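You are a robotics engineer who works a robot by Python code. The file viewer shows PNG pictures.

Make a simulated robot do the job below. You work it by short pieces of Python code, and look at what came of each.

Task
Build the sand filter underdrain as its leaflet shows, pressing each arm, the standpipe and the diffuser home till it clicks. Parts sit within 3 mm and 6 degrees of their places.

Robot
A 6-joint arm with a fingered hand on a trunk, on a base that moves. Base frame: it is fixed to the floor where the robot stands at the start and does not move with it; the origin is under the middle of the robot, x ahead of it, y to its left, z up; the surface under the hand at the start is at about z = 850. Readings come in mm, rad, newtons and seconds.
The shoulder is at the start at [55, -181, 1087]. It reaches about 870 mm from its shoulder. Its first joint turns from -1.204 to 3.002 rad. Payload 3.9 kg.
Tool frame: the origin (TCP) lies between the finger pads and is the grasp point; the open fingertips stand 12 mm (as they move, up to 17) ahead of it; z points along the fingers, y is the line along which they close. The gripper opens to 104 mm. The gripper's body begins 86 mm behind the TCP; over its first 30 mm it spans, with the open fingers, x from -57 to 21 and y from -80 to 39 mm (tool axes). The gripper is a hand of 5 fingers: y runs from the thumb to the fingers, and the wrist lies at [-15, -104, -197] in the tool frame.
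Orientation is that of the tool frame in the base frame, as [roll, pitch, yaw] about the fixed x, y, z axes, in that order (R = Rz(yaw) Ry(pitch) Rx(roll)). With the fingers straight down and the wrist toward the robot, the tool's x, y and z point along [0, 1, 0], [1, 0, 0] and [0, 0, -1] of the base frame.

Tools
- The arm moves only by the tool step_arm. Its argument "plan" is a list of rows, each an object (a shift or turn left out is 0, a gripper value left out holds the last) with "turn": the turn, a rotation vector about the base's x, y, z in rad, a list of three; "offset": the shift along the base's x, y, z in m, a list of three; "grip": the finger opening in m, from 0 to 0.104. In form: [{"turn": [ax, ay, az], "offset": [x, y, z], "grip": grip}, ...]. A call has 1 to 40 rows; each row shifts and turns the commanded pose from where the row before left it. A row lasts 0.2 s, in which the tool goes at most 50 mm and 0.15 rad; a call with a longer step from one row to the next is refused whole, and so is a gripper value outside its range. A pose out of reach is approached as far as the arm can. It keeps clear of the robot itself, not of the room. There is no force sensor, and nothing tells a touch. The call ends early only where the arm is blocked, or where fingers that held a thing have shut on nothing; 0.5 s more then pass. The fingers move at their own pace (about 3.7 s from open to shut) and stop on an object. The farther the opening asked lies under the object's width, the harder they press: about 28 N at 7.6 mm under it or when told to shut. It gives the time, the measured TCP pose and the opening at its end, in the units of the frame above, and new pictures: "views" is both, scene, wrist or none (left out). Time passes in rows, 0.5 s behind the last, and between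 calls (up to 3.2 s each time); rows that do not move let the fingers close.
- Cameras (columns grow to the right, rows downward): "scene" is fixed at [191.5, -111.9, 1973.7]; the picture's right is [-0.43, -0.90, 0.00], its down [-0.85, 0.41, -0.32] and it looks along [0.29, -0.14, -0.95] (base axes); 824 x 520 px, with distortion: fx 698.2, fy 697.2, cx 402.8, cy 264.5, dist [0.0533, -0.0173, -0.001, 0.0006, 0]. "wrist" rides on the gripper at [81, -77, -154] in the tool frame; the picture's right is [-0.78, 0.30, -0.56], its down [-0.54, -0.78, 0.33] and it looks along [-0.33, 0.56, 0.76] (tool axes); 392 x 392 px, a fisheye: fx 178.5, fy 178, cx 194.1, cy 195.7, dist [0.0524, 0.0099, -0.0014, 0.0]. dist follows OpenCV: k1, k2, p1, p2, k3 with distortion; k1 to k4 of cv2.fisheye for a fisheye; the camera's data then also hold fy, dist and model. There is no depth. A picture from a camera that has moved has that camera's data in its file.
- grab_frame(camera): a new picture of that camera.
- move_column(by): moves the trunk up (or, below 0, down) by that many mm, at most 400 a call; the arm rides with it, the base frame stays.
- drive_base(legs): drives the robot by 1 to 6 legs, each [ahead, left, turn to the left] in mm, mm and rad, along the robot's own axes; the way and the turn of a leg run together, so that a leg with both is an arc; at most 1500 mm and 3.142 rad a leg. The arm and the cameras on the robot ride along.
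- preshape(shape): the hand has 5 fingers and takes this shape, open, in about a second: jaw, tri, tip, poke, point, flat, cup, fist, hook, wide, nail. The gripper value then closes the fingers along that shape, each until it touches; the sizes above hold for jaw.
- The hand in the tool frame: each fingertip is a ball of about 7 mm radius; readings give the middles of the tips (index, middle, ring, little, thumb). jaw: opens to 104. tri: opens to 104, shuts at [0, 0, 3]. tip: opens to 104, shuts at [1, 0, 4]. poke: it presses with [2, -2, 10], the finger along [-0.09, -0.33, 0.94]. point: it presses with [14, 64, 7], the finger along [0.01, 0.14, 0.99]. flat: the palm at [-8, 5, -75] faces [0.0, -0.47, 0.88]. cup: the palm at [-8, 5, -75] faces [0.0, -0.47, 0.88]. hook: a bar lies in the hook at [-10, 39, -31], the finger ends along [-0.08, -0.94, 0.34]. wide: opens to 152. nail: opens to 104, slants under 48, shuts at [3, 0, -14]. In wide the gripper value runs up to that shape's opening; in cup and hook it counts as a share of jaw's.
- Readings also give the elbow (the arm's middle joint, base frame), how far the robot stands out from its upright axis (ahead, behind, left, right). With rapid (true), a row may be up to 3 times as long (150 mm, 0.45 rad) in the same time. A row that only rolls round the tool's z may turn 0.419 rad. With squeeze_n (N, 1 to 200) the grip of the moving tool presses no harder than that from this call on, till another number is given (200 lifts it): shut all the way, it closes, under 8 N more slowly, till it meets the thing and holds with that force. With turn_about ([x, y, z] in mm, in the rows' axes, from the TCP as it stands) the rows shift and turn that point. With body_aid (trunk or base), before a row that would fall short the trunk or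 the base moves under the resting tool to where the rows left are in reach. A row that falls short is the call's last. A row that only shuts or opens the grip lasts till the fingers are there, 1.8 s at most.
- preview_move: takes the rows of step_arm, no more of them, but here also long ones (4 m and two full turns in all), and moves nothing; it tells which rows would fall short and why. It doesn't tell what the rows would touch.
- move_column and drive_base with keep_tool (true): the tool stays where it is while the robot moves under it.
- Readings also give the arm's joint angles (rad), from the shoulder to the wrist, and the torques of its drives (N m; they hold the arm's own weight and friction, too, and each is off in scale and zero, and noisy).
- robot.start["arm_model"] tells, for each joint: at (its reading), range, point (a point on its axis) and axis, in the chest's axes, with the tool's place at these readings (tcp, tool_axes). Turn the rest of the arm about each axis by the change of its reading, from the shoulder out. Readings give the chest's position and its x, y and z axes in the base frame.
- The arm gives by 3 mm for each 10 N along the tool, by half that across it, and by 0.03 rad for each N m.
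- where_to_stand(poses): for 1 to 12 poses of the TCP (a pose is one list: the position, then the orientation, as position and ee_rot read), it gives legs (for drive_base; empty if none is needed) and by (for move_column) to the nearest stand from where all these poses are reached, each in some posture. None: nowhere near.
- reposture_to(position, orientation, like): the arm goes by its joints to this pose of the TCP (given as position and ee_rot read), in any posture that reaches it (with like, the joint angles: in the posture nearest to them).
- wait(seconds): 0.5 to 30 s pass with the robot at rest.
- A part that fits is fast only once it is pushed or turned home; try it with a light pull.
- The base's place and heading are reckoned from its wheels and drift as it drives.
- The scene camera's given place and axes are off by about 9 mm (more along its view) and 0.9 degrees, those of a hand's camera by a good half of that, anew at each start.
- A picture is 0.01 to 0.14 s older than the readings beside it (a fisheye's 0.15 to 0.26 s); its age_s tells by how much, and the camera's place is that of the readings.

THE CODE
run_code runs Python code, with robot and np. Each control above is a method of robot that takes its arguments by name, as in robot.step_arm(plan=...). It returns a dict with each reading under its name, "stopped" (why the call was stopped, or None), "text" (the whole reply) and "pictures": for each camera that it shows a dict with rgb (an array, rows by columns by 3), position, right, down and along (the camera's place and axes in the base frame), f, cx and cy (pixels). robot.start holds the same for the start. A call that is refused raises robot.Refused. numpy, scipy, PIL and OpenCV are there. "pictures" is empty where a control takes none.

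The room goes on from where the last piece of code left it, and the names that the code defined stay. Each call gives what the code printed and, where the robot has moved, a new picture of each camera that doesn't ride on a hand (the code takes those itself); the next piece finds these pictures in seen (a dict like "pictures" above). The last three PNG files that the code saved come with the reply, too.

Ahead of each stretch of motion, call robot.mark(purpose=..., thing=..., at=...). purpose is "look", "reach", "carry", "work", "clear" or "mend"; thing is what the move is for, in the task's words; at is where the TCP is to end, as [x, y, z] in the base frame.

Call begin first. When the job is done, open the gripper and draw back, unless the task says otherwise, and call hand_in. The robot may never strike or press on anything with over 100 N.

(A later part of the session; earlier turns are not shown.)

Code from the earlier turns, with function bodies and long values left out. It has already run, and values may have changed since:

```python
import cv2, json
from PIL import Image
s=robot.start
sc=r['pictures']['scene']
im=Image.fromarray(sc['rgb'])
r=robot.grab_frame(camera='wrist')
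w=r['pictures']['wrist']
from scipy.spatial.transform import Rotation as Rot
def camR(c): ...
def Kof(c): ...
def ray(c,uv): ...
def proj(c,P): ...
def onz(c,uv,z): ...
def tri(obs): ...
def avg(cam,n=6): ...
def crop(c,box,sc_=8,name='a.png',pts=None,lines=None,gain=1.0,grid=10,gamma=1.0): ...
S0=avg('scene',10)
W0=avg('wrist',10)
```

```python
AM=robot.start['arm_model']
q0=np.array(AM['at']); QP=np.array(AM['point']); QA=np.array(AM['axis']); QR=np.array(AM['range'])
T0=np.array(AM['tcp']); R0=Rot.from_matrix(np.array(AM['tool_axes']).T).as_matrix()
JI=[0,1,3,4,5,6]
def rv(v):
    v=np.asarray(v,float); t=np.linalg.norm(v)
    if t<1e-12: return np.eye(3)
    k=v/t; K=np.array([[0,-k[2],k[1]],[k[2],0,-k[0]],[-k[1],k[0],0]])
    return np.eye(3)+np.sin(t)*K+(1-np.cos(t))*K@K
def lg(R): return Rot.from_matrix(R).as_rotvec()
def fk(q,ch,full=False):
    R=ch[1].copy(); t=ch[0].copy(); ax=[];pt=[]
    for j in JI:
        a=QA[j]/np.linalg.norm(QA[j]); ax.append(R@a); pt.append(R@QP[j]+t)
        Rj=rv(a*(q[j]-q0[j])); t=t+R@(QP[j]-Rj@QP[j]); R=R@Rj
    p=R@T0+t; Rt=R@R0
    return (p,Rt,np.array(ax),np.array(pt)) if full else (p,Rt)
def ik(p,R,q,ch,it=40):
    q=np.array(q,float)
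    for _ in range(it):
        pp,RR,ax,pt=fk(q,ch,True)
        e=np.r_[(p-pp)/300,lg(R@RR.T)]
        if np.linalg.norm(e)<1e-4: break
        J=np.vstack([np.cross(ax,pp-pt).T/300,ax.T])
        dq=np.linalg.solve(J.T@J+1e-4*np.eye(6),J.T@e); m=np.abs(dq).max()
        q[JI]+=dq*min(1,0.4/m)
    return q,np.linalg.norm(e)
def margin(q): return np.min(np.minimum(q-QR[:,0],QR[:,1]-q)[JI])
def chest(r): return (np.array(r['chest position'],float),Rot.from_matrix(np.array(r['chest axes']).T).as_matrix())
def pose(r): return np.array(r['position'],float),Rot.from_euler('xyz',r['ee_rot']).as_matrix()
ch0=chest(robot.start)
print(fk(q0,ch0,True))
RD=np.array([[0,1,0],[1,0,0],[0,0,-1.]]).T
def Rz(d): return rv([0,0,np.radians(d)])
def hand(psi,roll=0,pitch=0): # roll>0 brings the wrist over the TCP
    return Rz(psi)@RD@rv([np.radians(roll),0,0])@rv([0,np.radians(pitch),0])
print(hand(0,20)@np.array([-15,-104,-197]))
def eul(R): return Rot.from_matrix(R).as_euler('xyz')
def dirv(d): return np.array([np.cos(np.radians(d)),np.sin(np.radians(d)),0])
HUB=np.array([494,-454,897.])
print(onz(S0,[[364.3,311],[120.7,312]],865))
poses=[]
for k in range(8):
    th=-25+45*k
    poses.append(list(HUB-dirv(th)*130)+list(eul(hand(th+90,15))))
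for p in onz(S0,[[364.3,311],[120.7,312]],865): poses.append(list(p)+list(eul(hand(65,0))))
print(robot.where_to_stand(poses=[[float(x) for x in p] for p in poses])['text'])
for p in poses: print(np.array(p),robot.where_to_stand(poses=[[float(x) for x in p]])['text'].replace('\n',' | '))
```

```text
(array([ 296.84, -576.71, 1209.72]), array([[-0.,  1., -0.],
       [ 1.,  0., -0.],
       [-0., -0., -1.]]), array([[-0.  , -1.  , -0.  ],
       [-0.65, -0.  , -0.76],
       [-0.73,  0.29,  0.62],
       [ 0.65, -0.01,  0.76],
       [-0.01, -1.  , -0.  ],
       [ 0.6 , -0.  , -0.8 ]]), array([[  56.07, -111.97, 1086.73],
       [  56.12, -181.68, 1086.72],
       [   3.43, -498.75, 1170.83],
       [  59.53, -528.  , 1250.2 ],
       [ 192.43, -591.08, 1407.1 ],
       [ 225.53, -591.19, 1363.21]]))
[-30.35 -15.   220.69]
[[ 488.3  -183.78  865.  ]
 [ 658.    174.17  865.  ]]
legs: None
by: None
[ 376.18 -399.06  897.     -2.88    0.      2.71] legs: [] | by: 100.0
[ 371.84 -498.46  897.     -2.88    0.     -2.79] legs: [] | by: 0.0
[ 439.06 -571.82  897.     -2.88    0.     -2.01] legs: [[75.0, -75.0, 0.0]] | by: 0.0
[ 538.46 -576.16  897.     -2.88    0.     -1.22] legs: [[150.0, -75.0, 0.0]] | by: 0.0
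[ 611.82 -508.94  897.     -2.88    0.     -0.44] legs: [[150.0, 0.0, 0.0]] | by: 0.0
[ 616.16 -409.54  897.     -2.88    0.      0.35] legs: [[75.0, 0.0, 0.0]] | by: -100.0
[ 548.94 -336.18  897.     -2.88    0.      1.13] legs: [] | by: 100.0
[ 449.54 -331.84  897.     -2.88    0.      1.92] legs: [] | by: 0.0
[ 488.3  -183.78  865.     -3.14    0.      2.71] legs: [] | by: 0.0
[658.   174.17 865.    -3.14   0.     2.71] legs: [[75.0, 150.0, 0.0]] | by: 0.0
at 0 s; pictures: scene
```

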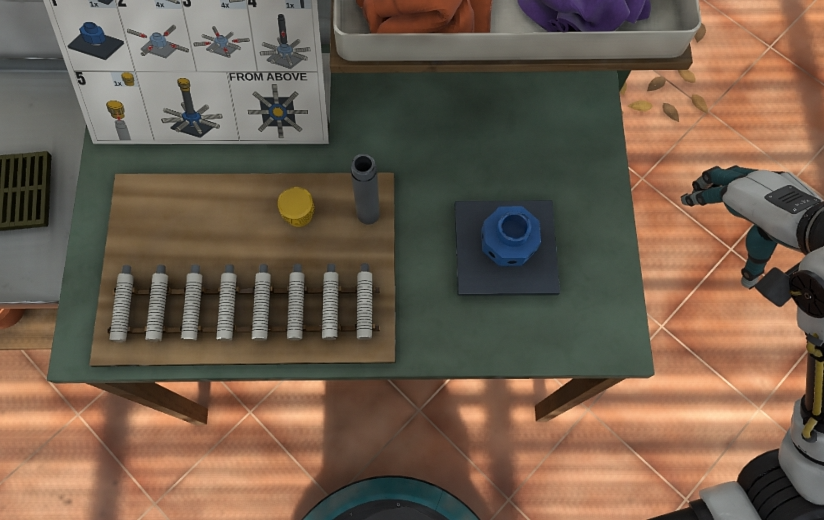

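```python
import time
WT=R0.T@(QP[5]-T0); A7=R0.T@QA[6]; print(WT,A7)
def chest_at(x,y,h,dz):
    Rb=rv([0,0,h]); return (Rb@ch0[0]+np.array([x,y,dz]),Rb@ch0[1])
# position-only IK of the wrist (q1,q2,q4) by lookup
from scipy.spatial import cKDTree
g1=np.linspace(-1.1,2.9,81); g2=np.linspace(-0.38,2.5,73); g4=np.linspace(0.1,2.5,61)
def Rj(j,v): return Rot.from_rotvec(np.outer(v-q0[j],QA[j]/np.linalg.norm(QA[j]))).as_matrix()
w4=np.einsum('nij,j->ni',Rj(3,g4),QP[5]-QP[3])+QP[3]; f4=np.einsum('nij,j->ni',Rj(3,g4),QA[4])
w2=np.einsum('mij,nj->mni',Rj(1,g2),w4-QP[1])+QP[1]; f2=np.einsum('mij,nj->mni',Rj(1,g2),f4)
w1=np.einsum('lij,mnj->lmni',Rj(0,g1),w2-QP[0])+QP[0]; f1=np.einsum('lij,mnj->lmni',Rj(0,g1),f2)
G=np.stack(np.meshgrid(g1,g2,g4,indexing='ij'),-1)
print('reach',np.linalg.norm(w4-QP[1],axis=1)[[0,5,10,20]])
BR={}
for nm,m in (('lo',G[...,1]<1.57),('hi',G[...,1]>=1.57)):
    BR[nm]=(cKDTree(w1[m]),f1[m],G[m])
def quick(P,Rs,ch,br):
    W=(P+Rs@WT-ch[0])@ch[1]; a=(Rs@A7)@ch[1]
    d,i=BR[br][0].query(W,distance_upper_bound=25); ok=np.isfinite(d); i=np.where(ok,i,0)
    bend=np.arccos((BR[br][1][i]*a).sum(1)); dist=np.linalg.norm(W-QP[1],axis=1)
    return ok,bend,dist,BR[br][2][i]
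RACK=np.linspace(*onz(S0,[[364.3,311],[120.7,312]],865),8)
U=dirv(-25); V=dirv(65)
def table(ch,br='lo',show=True):
    out={}
    for g,s_ in (('B',90),('A',-90)):
        for nm,items,rolls in (('rack',[(p,-25) for p in RACK],[0,10]),('hub',[(HUB-dirv(-25+45*k)*130,-25+45*k) for k in range(8)],[0,10,20,30,-10])):
            res=[]
            for p,th in items:
                Rs=np.array([hand(th+s_,r) for r in rolls]); 
                ok,b,d,q=quick(np.array([p]*len(rolls)),Rs,ch,br)
                ok2,b2,d2,_=quick(np.array([p+[0,0,50]]*len(rolls)),Rs,ch,br)
                good=ok&ok2&(b<1.93)&(b2<1.97)&(d<628)
                res.append(rolls[int(np.argmax(good))] if good.any() else None)
            out[g+nm]=res
    return out
for u,v,h,dz in [(0,0,0,0),(0,0,0,150),(110,0,0,0),(110,0,0,150),(110,0,0.4,150),(110,0,0.4,250),(110,-100,0.4,150),(110,-100,0.4,250),(110,-100,0.8,250),(0,-100,0.8,250),(0,0,0.5,200)]:
    b=U*u+V*v; ch=chest_at(b[0],b[1],h,dz)
    print(u,v,h,dz,'shoulder',ch[1]@QP[1]+ch[0])
    for br in('lo','hi'):
        t=table(ch,br); print('   ',br,{k:' '.join('--' if x is None else '%2d'%x for x in v_) for k,v_ in t.items()})
```

```text
[ -15.04 -104.52 -197.28] [0.  0.6 0.8]
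reach [642.18 647.87 647.1  626.25]
0 0 0 0 shoulder [  56.12 -181.68 1086.72]
    lo {'Brack': '-- -- -- -- -- --  0  0', 'Bhub': '20 30 -- -- -- -- --  0', 'Arack': '-- -- -- -- -- -- -- --', 'Ahub': '-- -- 20  0 -- -- -- --'}
    hi {'Brack': '-- -- -- -- -- -- -- --', 'Bhub': '20  0 10 20 -- -- --  0', 'Arack': '-- -- -- -- -- -- -- --', 'Ahub': ' 0 -- 20  0 -- -- -- 30'}
0 0 0 150 shoulder [  56.12 -181.68 1236.72]
    lo {'Brack': ' 0  0 --  0  0  0  0 --', 'Bhub': '20 10 -- -- --  0  0  0', 'Arack': '-- -- -- -- -- -- -- --', 'Ahub': '30 -- 10  0 -- -- -- --'}
    hi {'Brack': '-- -- -- -- -- -- -- --', 'Bhub': '20  0 10 30 -- -- --  0', 'Arack': '-- -- -- -- -- -- -- --', 'Ahub': '10 -- 10  0 -- -- -- --'}
110 0 0 0 shoulder [ 155.82 -228.16 1086.72]
    lo {'Brack': '-- -- -- -- -- -- -- --', 'Bhub': '-- -- -- -- -- -- -- 20', 'Arack': '-- -- -- -- -- -- -- --', 'Ahub': '-- -- -- 10 -10 -- -- --'}
    hi {'Brack': '-- -- -- -- -- -- -- --', 'Bhub': '-- --  0  0 20 --  0 20', 'Arack': '-- -- -- -- -- -- -- --', 'Ahub': '-- -- -- 10  0 -- -- 30'}
110 0 0 150 shoulder [ 155.82 -228.16 1236.72]
    lo {'Brack': ' 0 -- -- -- -- -- -- --', 'Bhub': '-- -- 20 -- -- --  0 20', 'Arack': '-- -- -- -- -- -- -- --', 'Ahub': '-- -- -- 10  0 -- -- --'}
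    hi {'Brack': '-- -- -- -- -- -- -- --', 'Bhub': '-- --  0  0 20 -- -- 20', 'Arack': '-- -- -- -- -- -- -- --', 'Ahub': '-- -- -- 10  0 -- -- 30'}
110 0 0.4 150 shoulder [ 222.14 -191.97 1236.72]
    lo {'Brack': '-- 10  0  0  0  0  0  0', 'Bhub': '-- -- -- -- -- -- -- --', 'Arack': '-- -- -- -- -- -- -- --', 'Ahub': '-- -- -- -- --  0  0 --'}
    hi {'Brack': '-- 10  0 -- -- -- -- --', 'Bhub': '-- -- -- -10 -10 -- -- --', 'Arack': '-- -- -- -- -- -- -- --', 'Ahub': '-- -- -- -- --  0  0 -10'}
110 0 0.4 250 shoulder [ 222.14 -191.97 1336.72]
    lo {'Brack': ' 0  0  0  0  0  0  0  0', 'Bhub': '-- -- -10  0 10  0 -- --', 'Arack': '-- -- -- -- -- -- -- --', 'Ahub': '-- -- -- --  0  0  0 --'}
    hi {'Brack': ' 0  0 -- -- -- -- -- --', 'Bhub': '-- -- -10  0  0  0 -- --', 'Arack': '-- -- -- -- -- -- -- --', 'Ahub': '-10 -- -- --  0  0  0  0'}
110 -100 0.4 150 shoulder [ 179.87 -282.6  1236.72]
    lo {'Brack': ' 0  0  0  0  0  0  0  0', 'Bhub': '-- -- -- -- 20 20 10 --', 'Arack': '-- -- -- -- -- -- -- --', 'Ahub': '-- -- -- -- 30  0 -- 20'}
    hi {'Brack': ' 0 -- -- -- -- -- -- --', 'Bhub': '-- -- --  0  0  0 10 --', 'Arack': '-- -- -- -- -- -- -- --', 'Ahub': '-- -- -- -- 30  0  0  0'}
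110 -100 0.4 250 shoulder [ 179.87 -282.6  1336.72]
    lo {'Brack': ' 0  0  0  0  0  0  0 --', 'Bhub': '-- -- -10 10 20 10  0 30', 'Arack': '-- -- -- -- -- -- -- --', 'Ahub': '-- -- -- --  0  0 30 30'}
    hi {'Brack': '-- -- -- -- -- -- -- --', 'Bhub': '-- -- -10  0  0  0  0 30', 'Arack': '-- -- -- -- -- -- -- --', 'Ahub': ' 0 -- -- --  0 10  0 10'}
110 -100 0.8 250 shoulder [ 226.86 -223.43 1336.72]
    lo {'Brack': '-- 10  0  0  0  0  0  0', 'Bhub': '-- -- -- -- -- -- -- --', 'Arack': '-- -- -- -- -- -- -- --', 'Ahub': '-- -- -- -- -- -- -- --'}
    hi {'Brack': '-- 10  0  0 -- -- -- --', 'Bhub': '-- -- -- -- -- -- -- --', 'Arack': '10 -- -- -- -- -- -- --', 'Ahub': '-- -- -- -- -- -- -- --'}
0 -100 0.8 250 shoulder [ 127.17 -176.94 1336.72]
    lo {'Brack': '-- 10  0  0  0  0  0  0', 'Bhub': '-- -- -- --  0 -- -- --', 'Arack': '-- -- -- -- -- -- -- --', 'Ahub': '-- -- -- -- -- 20  0 -10'}
    hi {'Brack': '-- 10  0  0 -- -- -- --', 'Bhub': '-- -- -- --  0 -- -- --', 'Arack': ' 0 10 -- -- -- -- -- --', 'Ahub': '-- -- -- -- -- 20  0 -10'}
0 0 0.5 200 shoulder [ 136.35 -132.53 1286.72]
    lo {'Brack': '-- 10  0  0  0  0  0  0', 'Bhub': '-- -- -- 20  0  0 -- --', 'Arack': '-- -- -- -- -- -- -- --', 'Ahub': '-- -- -- 20 -- 20 10 --'}
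    hi {'Brack': '-- 10  0  0 -- -- -- --', 'Bhub': '-- -- -- 20  0  0 -- --', 'Arack': '10 -- -- -- -- -- -- --', 'Ahub': '-- -- -- 20 -- 20  0 -10'}
at 0 s; pictures: none, as the robot has not moved
```

```python
items=[]
for g,s_ in (('B',90),('A',-90)):
    for i,p in enumerate(RACK):
        for r in (0,12): items.append((g,'r',i,r,p,hand(-25+s_,r)))
    for k in range(8):
        for r in ((0,10,20,30,40,-10,-20,-30) if k%2==0 else (0,10,22,-10,-22)):
            items.append((g,'h',k,r,HUB-dirv(-25+45*k)*125,hand(-25+45*k+s_,r)))
IP=np.array([i[4] for i in items]); IR=np.array([i[5] for i in items])
def evalstand(u,v,h,dz):
    b=U*u+V*v; ch=chest_at(b[0],b[1],h,dz); out={}
    for br in('lo','hi'):
        ok,bd,d,q=quick(IP,IR,ch,br); ok2,b2,d2,_=quick(IP+[0,0,40],IR,ch,br)
        good=ok&ok2&(bd<1.95)&(b2<2.05)&(d<636)
        for it,gd in zip(items,good):
            if gd: out.setdefault(it[:3],[]).append((br,it[3]))
    return out
res=[];t0=time.time()
for u in (-50,0,50,100,150):
  for v in range(-300,151,50):
    for h in np.arange(-1.0,0.81,0.2):
      for dz in (100,180,250):
        o=evalstand(u,v,h,dz)
        res.append((u,v,round(h,2),dz,o))
print(time.time()-t0)
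def fmt(o): return ' '.join(g+t+':'+''.join(str(i) if (g,t,i) in o else '-' for i in range(8)) for g in 'BA' for t in 'rh')
def sc1(o): 
    nr=sum(('B','r',i) in o for i in range(8)); nh=sum(('B','h',i) in o for i in range(8)); return min(nr,nh)*10+nr+nh
for r in sorted(res,key=lambda r:-sc1(r[4]))[:25]: print(r[:4],fmt(r[4]))
print()
for r in sorted(res,key=lambda r:-(sum(('B','h',i) in r[4] for i in range(8))*10+sum(('B','r',i) in r[4] for i in range(8))))[:20]: print(r[:4],fmt(r[4]))
print()
for r in sorted(res,key=lambda r:-(sum(('A','r',i) in r[4] for i in range(8))*3+sum(('B','r',i) in r[4] for i in range(8))+3*sum(('A','h',i) in r[4] or ('B','h',i) in r[4] for i in range(8))))[:10]: print(r[:4],fmt(r[4]))
```

```text
code5:21: RuntimeWarning: invalid value encountered in arccos
  bend=np.arccos((BR[br][1][i]*a).sum(1)); dist=np.linalg.norm(W-QP[1],axis=1)
1.0221576690673828
(50, -50, np.float64(0.2), 180) Br:01234567 Bh:01234567 Ar:-------- Ah:0--34567
(50, 50, np.float64(-0.0), 250) Br:01234567 Bh:01234567 Ar:-------- Ah:0123---7
(100, -50, np.float64(0.2), 250) Br:01234567 Bh:01234567 Ar:-------- Ah:01-345-7
(0, -100, np.float64(0.2), 100) Br:0123456- Bh:01234567 Ar:-------- Ah:0-234---
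(0, -50, np.float64(0.2), 100) Br:0123456- Bh:01234567 Ar:-------- Ah:0-234567
(0, -50, np.float64(0.2), 180) Br:0123456- Bh:01234567 Ar:-------- Ah:0123---7
(0, 0, np.float64(0.2), 180) Br:01234567 Bh:-1234567 Ar:-------- Ah:0-23-567
(0, 50, np.float64(-0.0), 100) Br:012-4567 Bh:01234567 Ar:-------- Ah:0-23---7
(50, -100, np.float64(0.2), 180) Br:0123456- Bh:01234567 Ar:-------- Ah:0-234---
(50, -50, np.float64(0.2), 250) Br:0123456- Bh:01234567 Ar:-------- Ah:012345-7
(50, 0, np.float64(0.2), 250) Br:01234567 Bh:-1234567 Ar:-------- Ah:01234567
(50, 50, np.float64(-0.0), 180) Br:0123456- Bh:01234567 Ar:-------- Ah:0-234--7
(50, 100, np.float64(-0.0), 180) Br:01234567 Bh:-1234567 Ar:-------- Ah:0-234567
(50, 100, np.float64(-0.0), 250) Br:01234567 Bh:012-4567 Ar:-------- Ah:0-2--567
(50, 100, np.float64(0.2), 250) Br:01234567 Bh:0123456- Ar:-------- Ah:0-234567
(50, 150, np.float64(-0.0), 250) Br:01234567 Bh:012-4567 Ar:-------- Ah:0-2--567
(100, -100, np.float64(0.2), 250) Br:0123456- Bh:01234567 Ar:-------- Ah:012345--
(100, 100, np.float64(-0.0), 250) Br:0123456- Bh:01234567 Ar:-------- Ah:0-234567
(100, 150, np.float64(-0.0), 250) Br:01234567 Bh:0123456- Ar:-------- Ah:0-234567
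(50, -150, np.float64(0.4), 180) Br:0123456- Bh:0-234567 Ar:-------- Ah:0---4567
(50, -100, np.float64(0.4), 250) Br:0123456- Bh:-1234567 Ar:-------- Ah:0--34567
(50, 0, np.float64(-0.0), 250) Br:0123456- Bh:012-4567 Ar:-------- Ah:0123-5--
(100, -150, np.float64(0.4), 250) Br:0123456- Bh:0-234567 Ar:-------- Ah:0---45--
(100, -100, np.float64(0.2), 180) Br:0123456- Bh:0-234567 Ar:-------- Ah:---345--
(-50, -150, np.float64(0.4), 100) Br:012345-- Bh:01234567 Ar:-------- Ah:0-23--67

(50, -50, np.float64(0.2), 180) Br:01234567 Bh:01234567 Ar:-------- Ah:0--34567
(50, 50, np.float64(-0.0), 250) Br:01234567 Bh:01234567 Ar:-------- Ah:0123---7
(100, -50, np.float64(0.2), 250) Br:01234567 Bh:01234567 Ar:-------- Ah:01-345-7
(0, -100, np.float64(0.2), 100) Br:0123456- Bh:01234567 Ar:-------- Ah:0-234---
(0, -50, np.float64(0.2), 100) Br:0123456- Bh:01234567 Ar:-------- Ah:0-234567
(0, -50, np.float64(0.2), 180) Br:0123456- Bh:01234567 Ar:-------- Ah:0123---7
(0, 50, np.float64(-0.0), 100) Br:012-4567 Bh:01234567 Ar:-------- Ah:0-23---7
(50, -100, np.float64(0.2), 180) Br:0123456- Bh:01234567 Ar:-------- Ah:0-234---
(50, -50, np.float64(0.2), 250) Br:0123456- Bh:01234567 Ar:-------- Ah:012345-7
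(50, 50, np.float64(-0.0), 180) Br:0123456- Bh:01234567 Ar:-------- Ah:0-234--7
(100, -100, np.float64(0.2), 250) Br:0123456- Bh:01234567 Ar:-------- Ah:012345--
(100, 100, np.float64(-0.0), 250) Br:0123456- Bh:01234567 Ar:-------- Ah:0-234567
(-50, -150, np.float64(0.4), 100) Br:012345-- Bh:01234567 Ar:-------- Ah:0-23--67
(0, -150, np.float64(0.2), 100) Br:012345-- Bh:01234567 Ar:-------- Ah:01234---
(0, -150, np.float64(0.4), 180) Br:012345-- Bh:01234567 Ar:-------- Ah:0--34567
(0, -100, np.float64(0.2), 180) Br:012345-- Bh:01234567 Ar:-------- Ah:0123----
(0, -100, np.float64(0.4), 250) Br:012345-- Bh:01234567 Ar:-------- Ah:0123-567
(0, -50, np.float64(0.2), 250) Br:012345-- Bh:01234567 Ar:-------- Ah:0123--67
(0, 0, np.float64(-0.0), 100) Br:01-3456- Bh:01234567 Ar:-------- Ah:0123----
(50, -150, np.float64(0.2), 180) Br:012345-- Bh:01234567 Ar:-------- Ah:01234---

(150, 150, np.float64(-0.2), 250) Br:01234--- Bh:01234567 Ar:01------ Ah:0-234--7
(-50, 150, np.float64(-0.2), 250) Br:0123456- Bh:0----567 Ar:--234--- Ah:012---6-
(0, -150, np.float64(0.8), 250) Br:0123456- Bh:-123456- Ar:0------- Ah:0---4567
(0, 0, np.float64(0.6), 250) Br:-1234567 Bh:--2345-- Ar:01------ Ah:0-23-567
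(-50, 100, np.float64(-0.2), 250) Br:012345-- Bh:01---567 Ar:-123---- Ah:012---6-
(50, -50, np.float64(0.8), 250) Br:--234567 Bh:-1-34--- Ar:01------ Ah:0----567
(100, 150, np.float64(-0.2), 250) Br:012345-- Bh:01234567 Ar:-1------ Ah:012----7
(100, 150, np.float64(0.4), 250) Br:--234567 Bh:0-234--- Ar:01------ Ah:--234567
(-50, -50, np.float64(0.8), 100) Br:---34567 Bh:--234--- Ar:0123---- Ah:---3-56-
(-50, -50, np.float64(0.8), 180) Br:---34567 Bh:----4--- Ar:0123---- Ah:--2--567
at 0 s; pictures: none, as the robot has not moved
```

```python
def ikall(p,R,ch):
    W=(p+R@WT-ch[0])@ch[1]; sols=[]
    S=QP[1]; D=np.linalg.norm(W-S); dd=np.linalg.norm(w4-S,axis=1); i0=int(np.argmax(dd))
    if D>dd[i0]-1 or D<dd[-1]: return []
    q4=np.interp(D,dd[i0:][::-1],g4[i0:][::-1]); a=rv(QA[3]*(q4-q0[3]))@(QP[5]-QP[3])+QP[3]-S
    k=QA[1]/np.linalg.norm(QA[1]); n=QA[0]/np.linalg.norm(QA[0]); ap=a-k*(k@a)
    A_=n@ap; B_=n@np.cross(k,ap); C_=n@(W-S)-(n@k)*(k@a); r=np.hypot(A_,B_)
    if abs(C_)>r: return []
    wrap=lambda x:(x+np.pi)%(2*np.pi)-np.pi
    for sg in(-1,1):
        d2=np.arctan2(B_,A_)+sg*np.arccos(C_/r); b=rv(k*d2)@a; bp=b-n*(n@b); wp=(W-S)-n*(n@(W-S))
        d1=np.arctan2(n@np.cross(bp,wp),bp@wp)
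        R3=rv(n*d1)@rv(k*d2)@rv(QA[3]*(q4-q0[3]))
        # wrist
        a7=R3.T@ch[1].T@R@A7; k5=QA[4]/np.linalg.norm(QA[4]); bend=np.arccos(np.clip(a7@k5,-1,1))
        c0=QA[6]-k5*(k5@QA[6]); c1=a7-k5*(k5@a7); d5=np.arctan2(k5@np.cross(c0,c1),c0@c1)
        for fl in(0,1):
            q=np.array([q0[0]+d1,q0[1]+wrap(d2),0,q4,wrap(q0[4]+d5+np.pi*fl),bend if fl else -bend,0])
            _,Rt=fk(q,ch); q[6]=wrap(lg(Rt.T@R)@A7)
            sols.append((sg,fl,q,np.arccos(C_/r),D))
    return sols
def show(ch,fl0=0):
    for i,p in enumerate(RACK):
        for sg,fl,q,sm,D in ikall(p,hand(65,0),ch):
            if fl==fl0 and margin(q)>-0.1: print('rack',i,sg,q,'sing %.2f D %.0f m %.2f'%(sm,D,margin(q)),fk(q,ch,True)[3][2])
    for k in range(8):
        for r in (0,20,35):
            for sg,fl,q,sm,D in ikall(HUB-dirv(-25+45*k)*120,hand(65+45*k,r),ch):
                if fl==fl0 and margin(q)>-0.2: print('hub',k,'roll',r,sg,q,'sing %.2f D %.0f m %.2f'%(sm,D,margin(q)),fk(q,ch,True)[3][2])
print(ikall(*pose(robot.start),ch0))
b=U*50+V*-50
show(chest_at(b[0],b[1],0.2,180))
```

```text
[(-1, 0, array([ 1.64,  1.37,  0.  ,  1.54,  1.34, -2.38, -0.04]), np.float64(0.24340526398644996), np.float64(541.1169469730619)), (-1, 1, array([ 1.64,  1.37,  0.  ,  1.54, -1.8 ,  2.38,  3.11]), np.float64(0.24340526398644996), np.float64(541.1169469730619)), (1, 0, array([ 1.03,  1.85,  0.  ,  1.54,  1.85, -1.79, -0.02]), np.float64(0.24340526398644996), np.float64(541.1169469730619)), (1, 1, array([ 1.03,  1.85,  0.  ,  1.54, -1.29,  1.79,  3.12]), np.float64(0.24340526398644996), np.float64(541.1169469730619))]
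rack 0 -1 [ 0.15  0.61  0.    2.18  1.03 -1.48 -0.49] sing 1.03 D 402 m 0.33 [ 177.35 -415.39  995.76]
rack 1 -1 [ 0.28  0.36  0.    2.11  0.85 -1.65 -0.57] sing 1.28 D 420 m 0.36 [ 199.9  -336.25  962.32]
rack 2 -1 [ 0.38  0.16  0.    2.01  0.67 -1.73 -0.66] sing 1.47 D 444 m 0.28 [ 221.09 -265.77  953.42]
rack 3 -1 [ 0.48  0.    0.    1.88  0.51 -1.74 -0.73] sing 1.62 D 474 m 0.27 [ 240.99 -207.91  960.2 ]
rack 4 -1 [ 0.58 -0.12  0.    1.72  0.39 -1.69 -0.78] sing 1.74 D 508 m 0.28 [ 261.55 -162.85  976.83]
rack 5 -1 [ 0.7  -0.21  0.    1.51  0.3  -1.6  -0.79] sing 1.82 D 546 m 0.19 [ 285.04 -128.71 1000.96]
rack 6 -1 [ 0.84 -0.27  0.    1.25  0.24 -1.47 -0.78] sing 1.88 D 587 m 0.13 [ 313.9  -102.89 1034.5 ]
rack 7 -1 [ 1.06 -0.31  0.    0.84  0.24 -1.27 -0.76] sing 1.91 D 631 m 0.09 [ 353.59  -82.53 1091.07]
hub 2 roll 0 1 [-1.01  2.14  0.    1.26  2.66 -1.25 -3.04] sing 0.53 D 586 m -0.04 [ 343.04 -471.97 1306.  ]
hub 3 roll 0 1 [-1.21  2.42  0.    1.06  2.52 -1.21  2.71] sing 0.82 D 611 m -0.06 [ 403.78 -397.22 1282.56]
hub 3 roll 20 -1 [ 0.45  1.05  0.    1.43  0.93 -2.06  2.84] sing 0.56 D 560 m -0.06 [ 245.41 -499.12 1115.63]
hub 3 roll 20 1 [-0.87  2.17  0.    1.43  2.21 -0.9   2.89] sing 0.56 D 560 m 0.12 [ 342.2  -465.94 1335.74]
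hub 3 roll 35 -1 [ 0.01  1.38  0.    1.6   1.37 -1.45  3.03] sing 0.23 D 530 m -0.02 [ 198.65 -547.95 1199.85]
hub 3 roll 35 1 [-0.54  1.85  0.    1.6   1.81 -0.88  3.04] sing 0.23 D 530 m -0.04 [ 258.42 -529.21 1315.17]
hub 4 roll 0 -1 [ 0.74  0.63  0.    1.36 -0.13 -2.18  1.72] sing 0.98 D 572 m -0.17 [ 319.44 -390.75 1057.1 ]
hub 4 roll 0 1 [-1.09  2.58  0.    1.36  2.05 -0.94  2.56] sing 0.98 D 572 m -0.02 [ 421.22 -349.94 1322.78]
hub 4 roll 20 -1 [ 0.64  0.83  0.    1.42  0.49 -2.07  1.97] sing 0.78 D 562 m -0.06 [ 288.99 -446.47 1080.17]
hub 4 roll 20 1 [-0.96  2.39  0.    1.42  2.15 -0.73  2.35] sing 0.78 D 562 m 0.18 [ 387.19 -408.72 1341.89]
hub 4 roll 35 -1 [ 0.55  0.96  0.    1.4   0.88 -1.86  2.05] sing 0.65 D 565 m 0.14 [ 264.59 -480.1  1101.75]
hub 4 roll 35 1 [-0.92  2.25  0.    1.4   2.4  -0.61  2.02] sing 0.65 D 565 m 0.23 [ 361.35 -445.47 1336.01]
hub 5 roll 0 -1 [ 0.47  0.59  0.    1.84 -0.06 -1.99  1.25] sing 1.03 D 482 m 0.01 [ 259.8  -392.32 1013.25]
hub 5 roll 0 1 [-0.91  2.65  0.    1.84  1.25 -0.77  2.77] sing 1.03 D 482 m -0.09 [ 413.33 -331.19 1375.92]
hub 5 roll 20 -1 [ 0.55  0.74  0.    1.69  0.45 -2.    1.37] sing 0.88 D 514 m 0.01 [ 275.58 -427.91 1050.27]
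hub 5 roll 20 1 [-0.88  2.49  0.    1.69  1.72 -0.52  2.15] sing 0.88 D 514 m 0.07 [ 393.83 -380.43 1372.17]
hub 5 roll 35 -1 [ 0.63  0.79  0.    1.49  0.73 -1.96  1.34] sing 0.82 D 551 m 0.04 [ 289.41 -437.58 1070.85]
hub 5 roll 35 1 [-0.94  2.43  0.    1.49  2.46 -0.51  1.37] sing 0.82 D 551 m 0.13 [ 391.72 -397.51 1350.22]
hub 6 roll 0 -1 [ 0.09  0.87  0.    2.27  0.35 -1.64  1.06] sing 0.79 D 380 m 0.25 [ 176.53 -478.65 1051.12]
hub 6 roll 0 1 [-0.77  2.44  0.    2.27  0.42 -0.92  2.67] sing 0.79 D 380 m 0.12 [ 375.38 -397.85 1391.73]
hub 6 roll 20 -1 [ 0.31  0.82  0.    2.04  0.67 -1.85  0.92] sing 0.81 D 437 m 0.16 [ 223.5  -459.15 1048.31]
hub 6 roll 20 1 [-0.74  2.44  0.    2.04  1.03 -0.47  2.09] sing 0.81 D 437 m 0.12 [ 372.3  -397.94 1397.86]
hub 6 roll 35 -1 [ 0.49  0.74  0.    1.8   0.78 -2.03  0.8 ] sing 0.88 D 491 m -0.02 [ 262.   -431.91 1044.35]
hub 6 roll 35 1 [-0.83  2.5   0.    1.8   2.11 -0.38  1.06] sing 0.88 D 491 m 0.07 [ 389.7  -380.19 1382.79]
hub 7 roll 20 -1 [-0.18  1.45  0.    2.3   1.06 -1.15  0.64] sing 0.21 D 372 m 0.21 [ 193.85 -552.42 1217.59]
hub 7 roll 20 1 [-0.44  1.87  0.    2.3   1.01 -0.74  0.96] sing 0.21 D 372 m 0.21 [ 257.69 -526.83 1329.66]
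hub 7 roll 35 -1 [ 0.21  0.92  0.    2.14  1.01 -1.9   0.32] sing 0.72 D 413 m 0.11 [ 204.13 -484.72 1068.43]
hub 7 roll 35 1 [-0.69  2.36  0.    2.14  1.47 -0.45  0.87] sing 0.72 D 413 m 0.21 [ 355.24 -422.41 1397.2 ]
at 0 s; pictures: none, as the robot has not moved
```

```python
dd=np.linalg.norm(w4-QP[1],axis=1); i0=int(np.argmax(dd))
nq=lambda j:QA[j]/np.linalg.norm(QA[j])
def rotv(k,t,v):
    c=np.cos(t)[:,None]; s=np.sin(t)[:,None]; v=np.broadcast_to(v,(len(t),3))
    return v*c+np.cross(k,v)*s+np.outer(v@k,k)*(1-c)
wrap=lambda x:(x+np.pi)%(2*np.pi)-np.pi
def ikv(P,Rs,ch,sg=-1):
    W=(P+Rs@WT-ch[0])@ch[1]-QP[1]; D=np.linalg.norm(W,axis=1)
    q4=np.interp(D,dd[i0:][::-1],g4[i0:][::-1]); d4=q4-q0[3]
    a=rotv(nq(3),d4,QP[5]-QP[3])+QP[3]-QP[1]; k=nq(1); n=nq(0); ap=a-np.outer(a@k,k)
    A_=ap@n; B_=np.cross(k,ap)@n; C_=W@n-(n@k)*(a@k); r=np.hypot(A_,B_)
    sm=np.where(C_>r,-(C_-r)/100,np.arccos(np.clip(C_/r,-1,1)))
    d2=wrap(np.arctan2(B_,A_)+sg*np.maximum(sm,0)); b=rotv(k,d2,a); bp=b-np.outer(b@n,n); wp=W-np.outer(W@n,n)
    d1=np.arctan2(np.cross(bp,wp)@n,(bp*wp).sum(1))
    un=lambda v:rotv(nq(3),-d4,rotv(k,-d2,rotv(n,-d1,v@ch[1])))
    a7=un(Rs@A7); x7=un(Rs[:,:,0]); k5=nq(4); bend=np.arccos(np.clip(a7@k5,-1,1))
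    c0=QA[6]-k5*(k5@QA[6]); c1=a7-np.outer(a7@k5,k5); d5=np.arctan2(np.cross(c0,c1)@k5,c1@c0)
    x=rotv(nq(5),-(-bend-q0[5]),rotv(k5,-d5,x7)); d7=np.arctan2(np.cross(R0[:,0],x)@nq(6),x@R0[:,0])
    q=np.c_[q0[0]+d1,q0[1]+d2,0*d1,q4,wrap(q0[4]+d5),-bend,wrap(q0[6]+d7)]
    m=np.minimum(q-QR[:,0],QR[:,1]-q)[:,JI].min(1)
    qual=np.minimum(np.minimum(m,(sm-0.22)*0.6),(645-D)/150)
    return q,qual,sm,D
print(hand(0,0,-20)@WT, hand(0,0,20)@WT)
```

```text
[-104.52   53.34  190.52] [-104.52  -81.6   180.24]
at 0 s; pictures: none, as the robot has not moved
```

```python
ROLLS={0:(0,10,20,30,40,50,-10,-20,-30),1:(0,8,16,24,-8,-16,-24,0,0)}
def build(pitch):
    P=[];Rs=[]
    for i,p in enumerate(RACK):
        for r in (0,6,12,0,0,0,0,0,0):
            for dz in (0,70): P.append(p+[0,0,dz]); Rs.append(hand(65,r,pitch))
    for k in range(8):
        for r in ROLLS[k%2]:
            for rad,dz in ((135,0),(110,30)): P.append(HUB-dirv(-25+45*k)*rad+[0,0,dz]); Rs.append(hand(65+45*k,r,pitch))
    return np.array(P),np.array(Rs)
def ev(PR,ch,sg=-1):
    q,ql,sm,D=ikv(*PR,ch,sg); ql=ql.reshape(16,9,2).min(2); return ql.max(1),ql.argmax(1)
t0=time.time()
ALL={}
for pitch in (0,12,22):
    PR=build(pitch); res=[]
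    for u in (-50,0,50,100,150):
      for v in range(-300,251,25):
        for h in np.arange(-0.9,0.81,0.1):
          for dz in (120,190,250):
            b=U*u+V*v; ql,am=ev(PR,chest_at(b[0],b[1],h,dz)); res.append((u,v,round(float(h),2),dz,ql,am))
    ALL[pitch]=res
    print('pitch',pitch,time.time()-t0)
    for r in sorted(res,key=lambda r:-np.sort(r[4])[:3].mean())[:5]: print(r[:4],r[4][:8],r[4][8:],[ROLLS[k%2][r[5][8+k]] for k in range(8)])
    print(' hub only')
    for r in sorted(res,key=lambda r:-np.sort(r[4][8:])[:2].mean())[:4]: print(r[:4],r[4][:8],r[4][8:],[ROLLS[k%2][r[5][8+k]] for k in range(8)])
```

```text
pitch 0 5.759491205215454
(50, 25, 0.1, 250) [0.33 0.37 0.26 0.21 0.23 0.19 0.1  0.05] [0.14 0.12 0.1  0.08 0.17 0.38 0.32 0.12] [50, -8, 20, 24, 30, -24, 20, 24]
(50, -25, 0.2, 250) [0.31 0.37 0.3  0.26 0.29 0.23 0.16 0.04] [0.15 0.1  0.09 0.15 0.22 0.29 0.3  0.07] [50, -16, 10, 24, 40, -24, 20, 24]
(50, 0, 0.1, 250) [0.34 0.33 0.23 0.21 0.25 0.15 0.08 0.03] [0.16 0.13 0.13 0.04 0.15 0.39 0.37 0.22] [40, -8, 20, 24, 40, -24, 10, 24]
(50, 50, 0.1, 250) [0.33 0.35 0.31 0.23 0.21 0.23 0.14 0.07] [ 0.14  0.12  0.08  0.12  0.15  0.37  0.29 -0.01] [50, -8, 20, 24, 30, -24, -30, 24]
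(50, 75, -0.0, 250) [ 0.37  0.36  0.23  0.16  0.17  0.16  0.06 -0.  ] [0.11 0.13 0.09 0.06 0.1  0.47 0.33 0.18] [50, 0, 30, 24, 20, -24, -30, 24]
 hub only
(50, 25, 0.1, 250) [0.33 0.37 0.26 0.21 0.23 0.19 0.1  0.05] [0.14 0.12 0.1  0.08 0.17 0.38 0.32 0.12] [50, -8, 20, 24, 30, -24, 20, 24]
(50, 0, 0.1, 250) [0.34 0.33 0.23 0.21 0.25 0.15 0.08 0.03] [0.16 0.13 0.13 0.04 0.15 0.39 0.37 0.22] [40, -8, 20, 24, 40, -24, 10, 24]
(50, -25, 0.2, 250) [0.31 0.37 0.3  0.26 0.29 0.23 0.16 0.04] [0.15 0.1  0.09 0.15 0.22 0.29 0.3  0.07] [50, -16, 10, 24, 40, -24, 20, 24]
(50, -50, 0.2, 250) [ 0.34  0.36  0.28  0.27  0.28  0.19  0.13 -0.08] [0.13 0.11 0.05 0.11 0.25 0.31 0.36 0.2 ] [40, -16, 10, 24, 40, -24, 10, 24]
pitch 12 11.122957944869995
(50, 100, -0.0, 250) [0.39 0.3  0.18 0.11 0.1  0.13 0.18 0.1 ] [0.18 0.12 0.13 0.16 0.27 0.49 0.29 0.12] [-30, 16, 30, 24, 20, -24, 30, 24]
(50, 75, -0.0, 250) [0.38 0.24 0.15 0.1  0.11 0.16 0.14 0.07] [0.19 0.14 0.16 0.12 0.29 0.54 0.33 0.18] [40, 16, 30, 24, 30, -24, 30, 24]
(50, 125, -0.0, 250) [0.37 0.36 0.23 0.14 0.1  0.11 0.17 0.13] [0.13 0.11 0.11 0.16 0.26 0.44 0.26 0.05] [50, 16, 30, 24, 20, -24, 30, 24]
(50, 50, 0.1, 250) [0.39 0.36 0.24 0.17 0.16 0.2  0.21 0.1 ] [ 0.1   0.09  0.13  0.15  0.25  0.49  0.26 -0.  ] [50, 0, 20, 24, 20, -24, 40, 24]
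(50, 150, -0.0, 250) [0.33 0.4  0.28 0.17 0.11 0.1  0.14 0.17] [ 0.15  0.1   0.09  0.1   0.26  0.39  0.25 -0.02] [50, 16, 30, 24, 10, -24, 40, 24]
 hub only
(100, 175, -0.2, 250) [ 0.3   0.16  0.03 -0.05 -0.07 -0.04 -0.01 -0.1 ] [0.21 0.12 0.14 0.14 0.28 0.53 0.3  0.21] [-20, 24, 40, 24, -20, -24, 20, 24]
(50, 75, -0.0, 250) [0.38 0.24 0.15 0.1  0.11 0.16 0.14 0.07] [0.19 0.14 0.16 0.12 0.29 0.54 0.33 0.18] [40, 16, 30, 24, 30, -24, 30, 24]
(0, 25, 0.1, 250) [ 0.38  0.28  0.22  0.2   0.23  0.23  0.02 -0.22] [0.19 0.13 0.18 0.12 0.14 0.54 0.34 0.22] [-30, 24, 30, 24, 20, -24, 30, 24]
(100, 200, -0.2, 250) [ 0.35  0.22  0.08 -0.02 -0.07 -0.06 -0.01 -0.07] [0.19 0.14 0.12 0.13 0.28 0.48 0.33 0.17] [40, 24, 40, 24, -10, -24, 30, 24]
pitch 22 16.385796308517456
(50, 125, -0.0, 250) [0.33 0.23 0.14 0.08 0.06 0.09 0.15 0.11] [0.15 0.07 0.17 0.22 0.33 0.39 0.28 0.11] [-10, 24, 30, 24, 10, -24, 40, 24]
(50, 150, -0.0, 250) [0.33 0.27 0.18 0.1  0.07 0.07 0.12 0.2 ] [0.16 0.11 0.15 0.23 0.34 0.34 0.26 0.07] [-10, 24, 30, 24, 0, -24, 40, 24]
(50, 175, -0.0, 250) [0.31 0.32 0.22 0.13 0.08 0.06 0.09 0.16] [0.12 0.13 0.14 0.18 0.36 0.29 0.24 0.04] [0, 24, 30, 24, -10, -24, 40, 24]
(50, 200, -0.0, 250) [0.28 0.35 0.26 0.17 0.1  0.07 0.07 0.13] [0.15 0.12 0.11 0.11 0.32 0.25 0.22 0.02] [50, 24, 30, 24, -10, -24, 40, 24]
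(0, 150, 0.1, 250) [0.29 0.35 0.27 0.2  0.17 0.16 0.2  0.07] [0.14 0.1  0.12 0.01 0.18 0.28 0.24 0.06] [0, 24, 30, 24, 0, -24, 40, 24]
 hub only
(-50, -25, 0.3, 250) [ 0.38  0.34  0.29  0.17  0.02 -0.17 -0.37 -0.6 ] [0.15 0.12 0.16 0.1  0.15 0.4  0.24 0.12] [40, 24, 30, 24, 20, -24, 40, 24]
(100, 150, -0.1, 250) [ 0.29  0.17  0.06 -0.02 -0.05 -0.03  0.04  0.04] [0.17 0.08 0.17 0.2  0.38 0.42 0.29 0.1 ] [-20, 24, 30, 24, -30, -24, 40, 24]
(50, 125, -0.0, 250) [0.33 0.23 0.14 0.08 0.06 0.09 0.15 0.11] [0.15 0.07 0.17 0.22 0.33 0.39 0.28 0.11] [-10, 24, 30, 24, 10, -24, 40, 24]
(50, -275, 0.6, 250) [ 0.48  0.48  0.29  0.05 -0.21 -0.49 -0.78 -1.08] [0.22 0.16 0.1  0.1  0.13 0.29 0.35 0.08] [40, -24, 20, 24, 20, -24, -30, 24]
at 0 s; pictures: none, as the robot has not moved
```

```python
VIEWS=[]
W0['r']=robot.start
robot.mark(purpose='reach',thing='arm',at=[488,-184,870])
r=robot.move_column(by=250); print(r['text'])
W1=avg('wrist',8); W1['r']=r
crop(W1,(0,0,392,392),3,'a.png',gain=1.4,grid=50)
```

```text
time_s: 3.7
position: [296.3, -582.1, 1456.0]
ee_rot: [-3.14, -0.004, 1.57]
grip_width: 103.4
shape: jaw
fingertips: [[5.8, 58.3, 3.3], [-10.4, 59.2, 4.5], [-28.1, 59.3, 1.3], [-43.1, 56.4, -18.9], [0.2, -59.3, 1.3]]
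joint angles: [0.611, 1.977, 0.0, 1.511, 1.977, -1.56, -0.054]
joint torques: [1.71, 13.02, -0.4, -1.57, -0.6, 0.86, -0.07]
elbow: [-40.7, -482.1, 1471.3]
trunk travel left (down, up): [-450.0, 7.0]
robot x, y, heading: [-1.3, 1.0, 0.006]
stands out: [372.0, 284.0, 284.0, 645.0]
chest position: [-29.9, -4.9, 1346.1]
chest axes: [[1.0, 0.0, 0.0], [0.0, 1.0, 0.0046], [0.0, -0.0046, 1.0]]
at 4 s; pictures: scene, a.png
```

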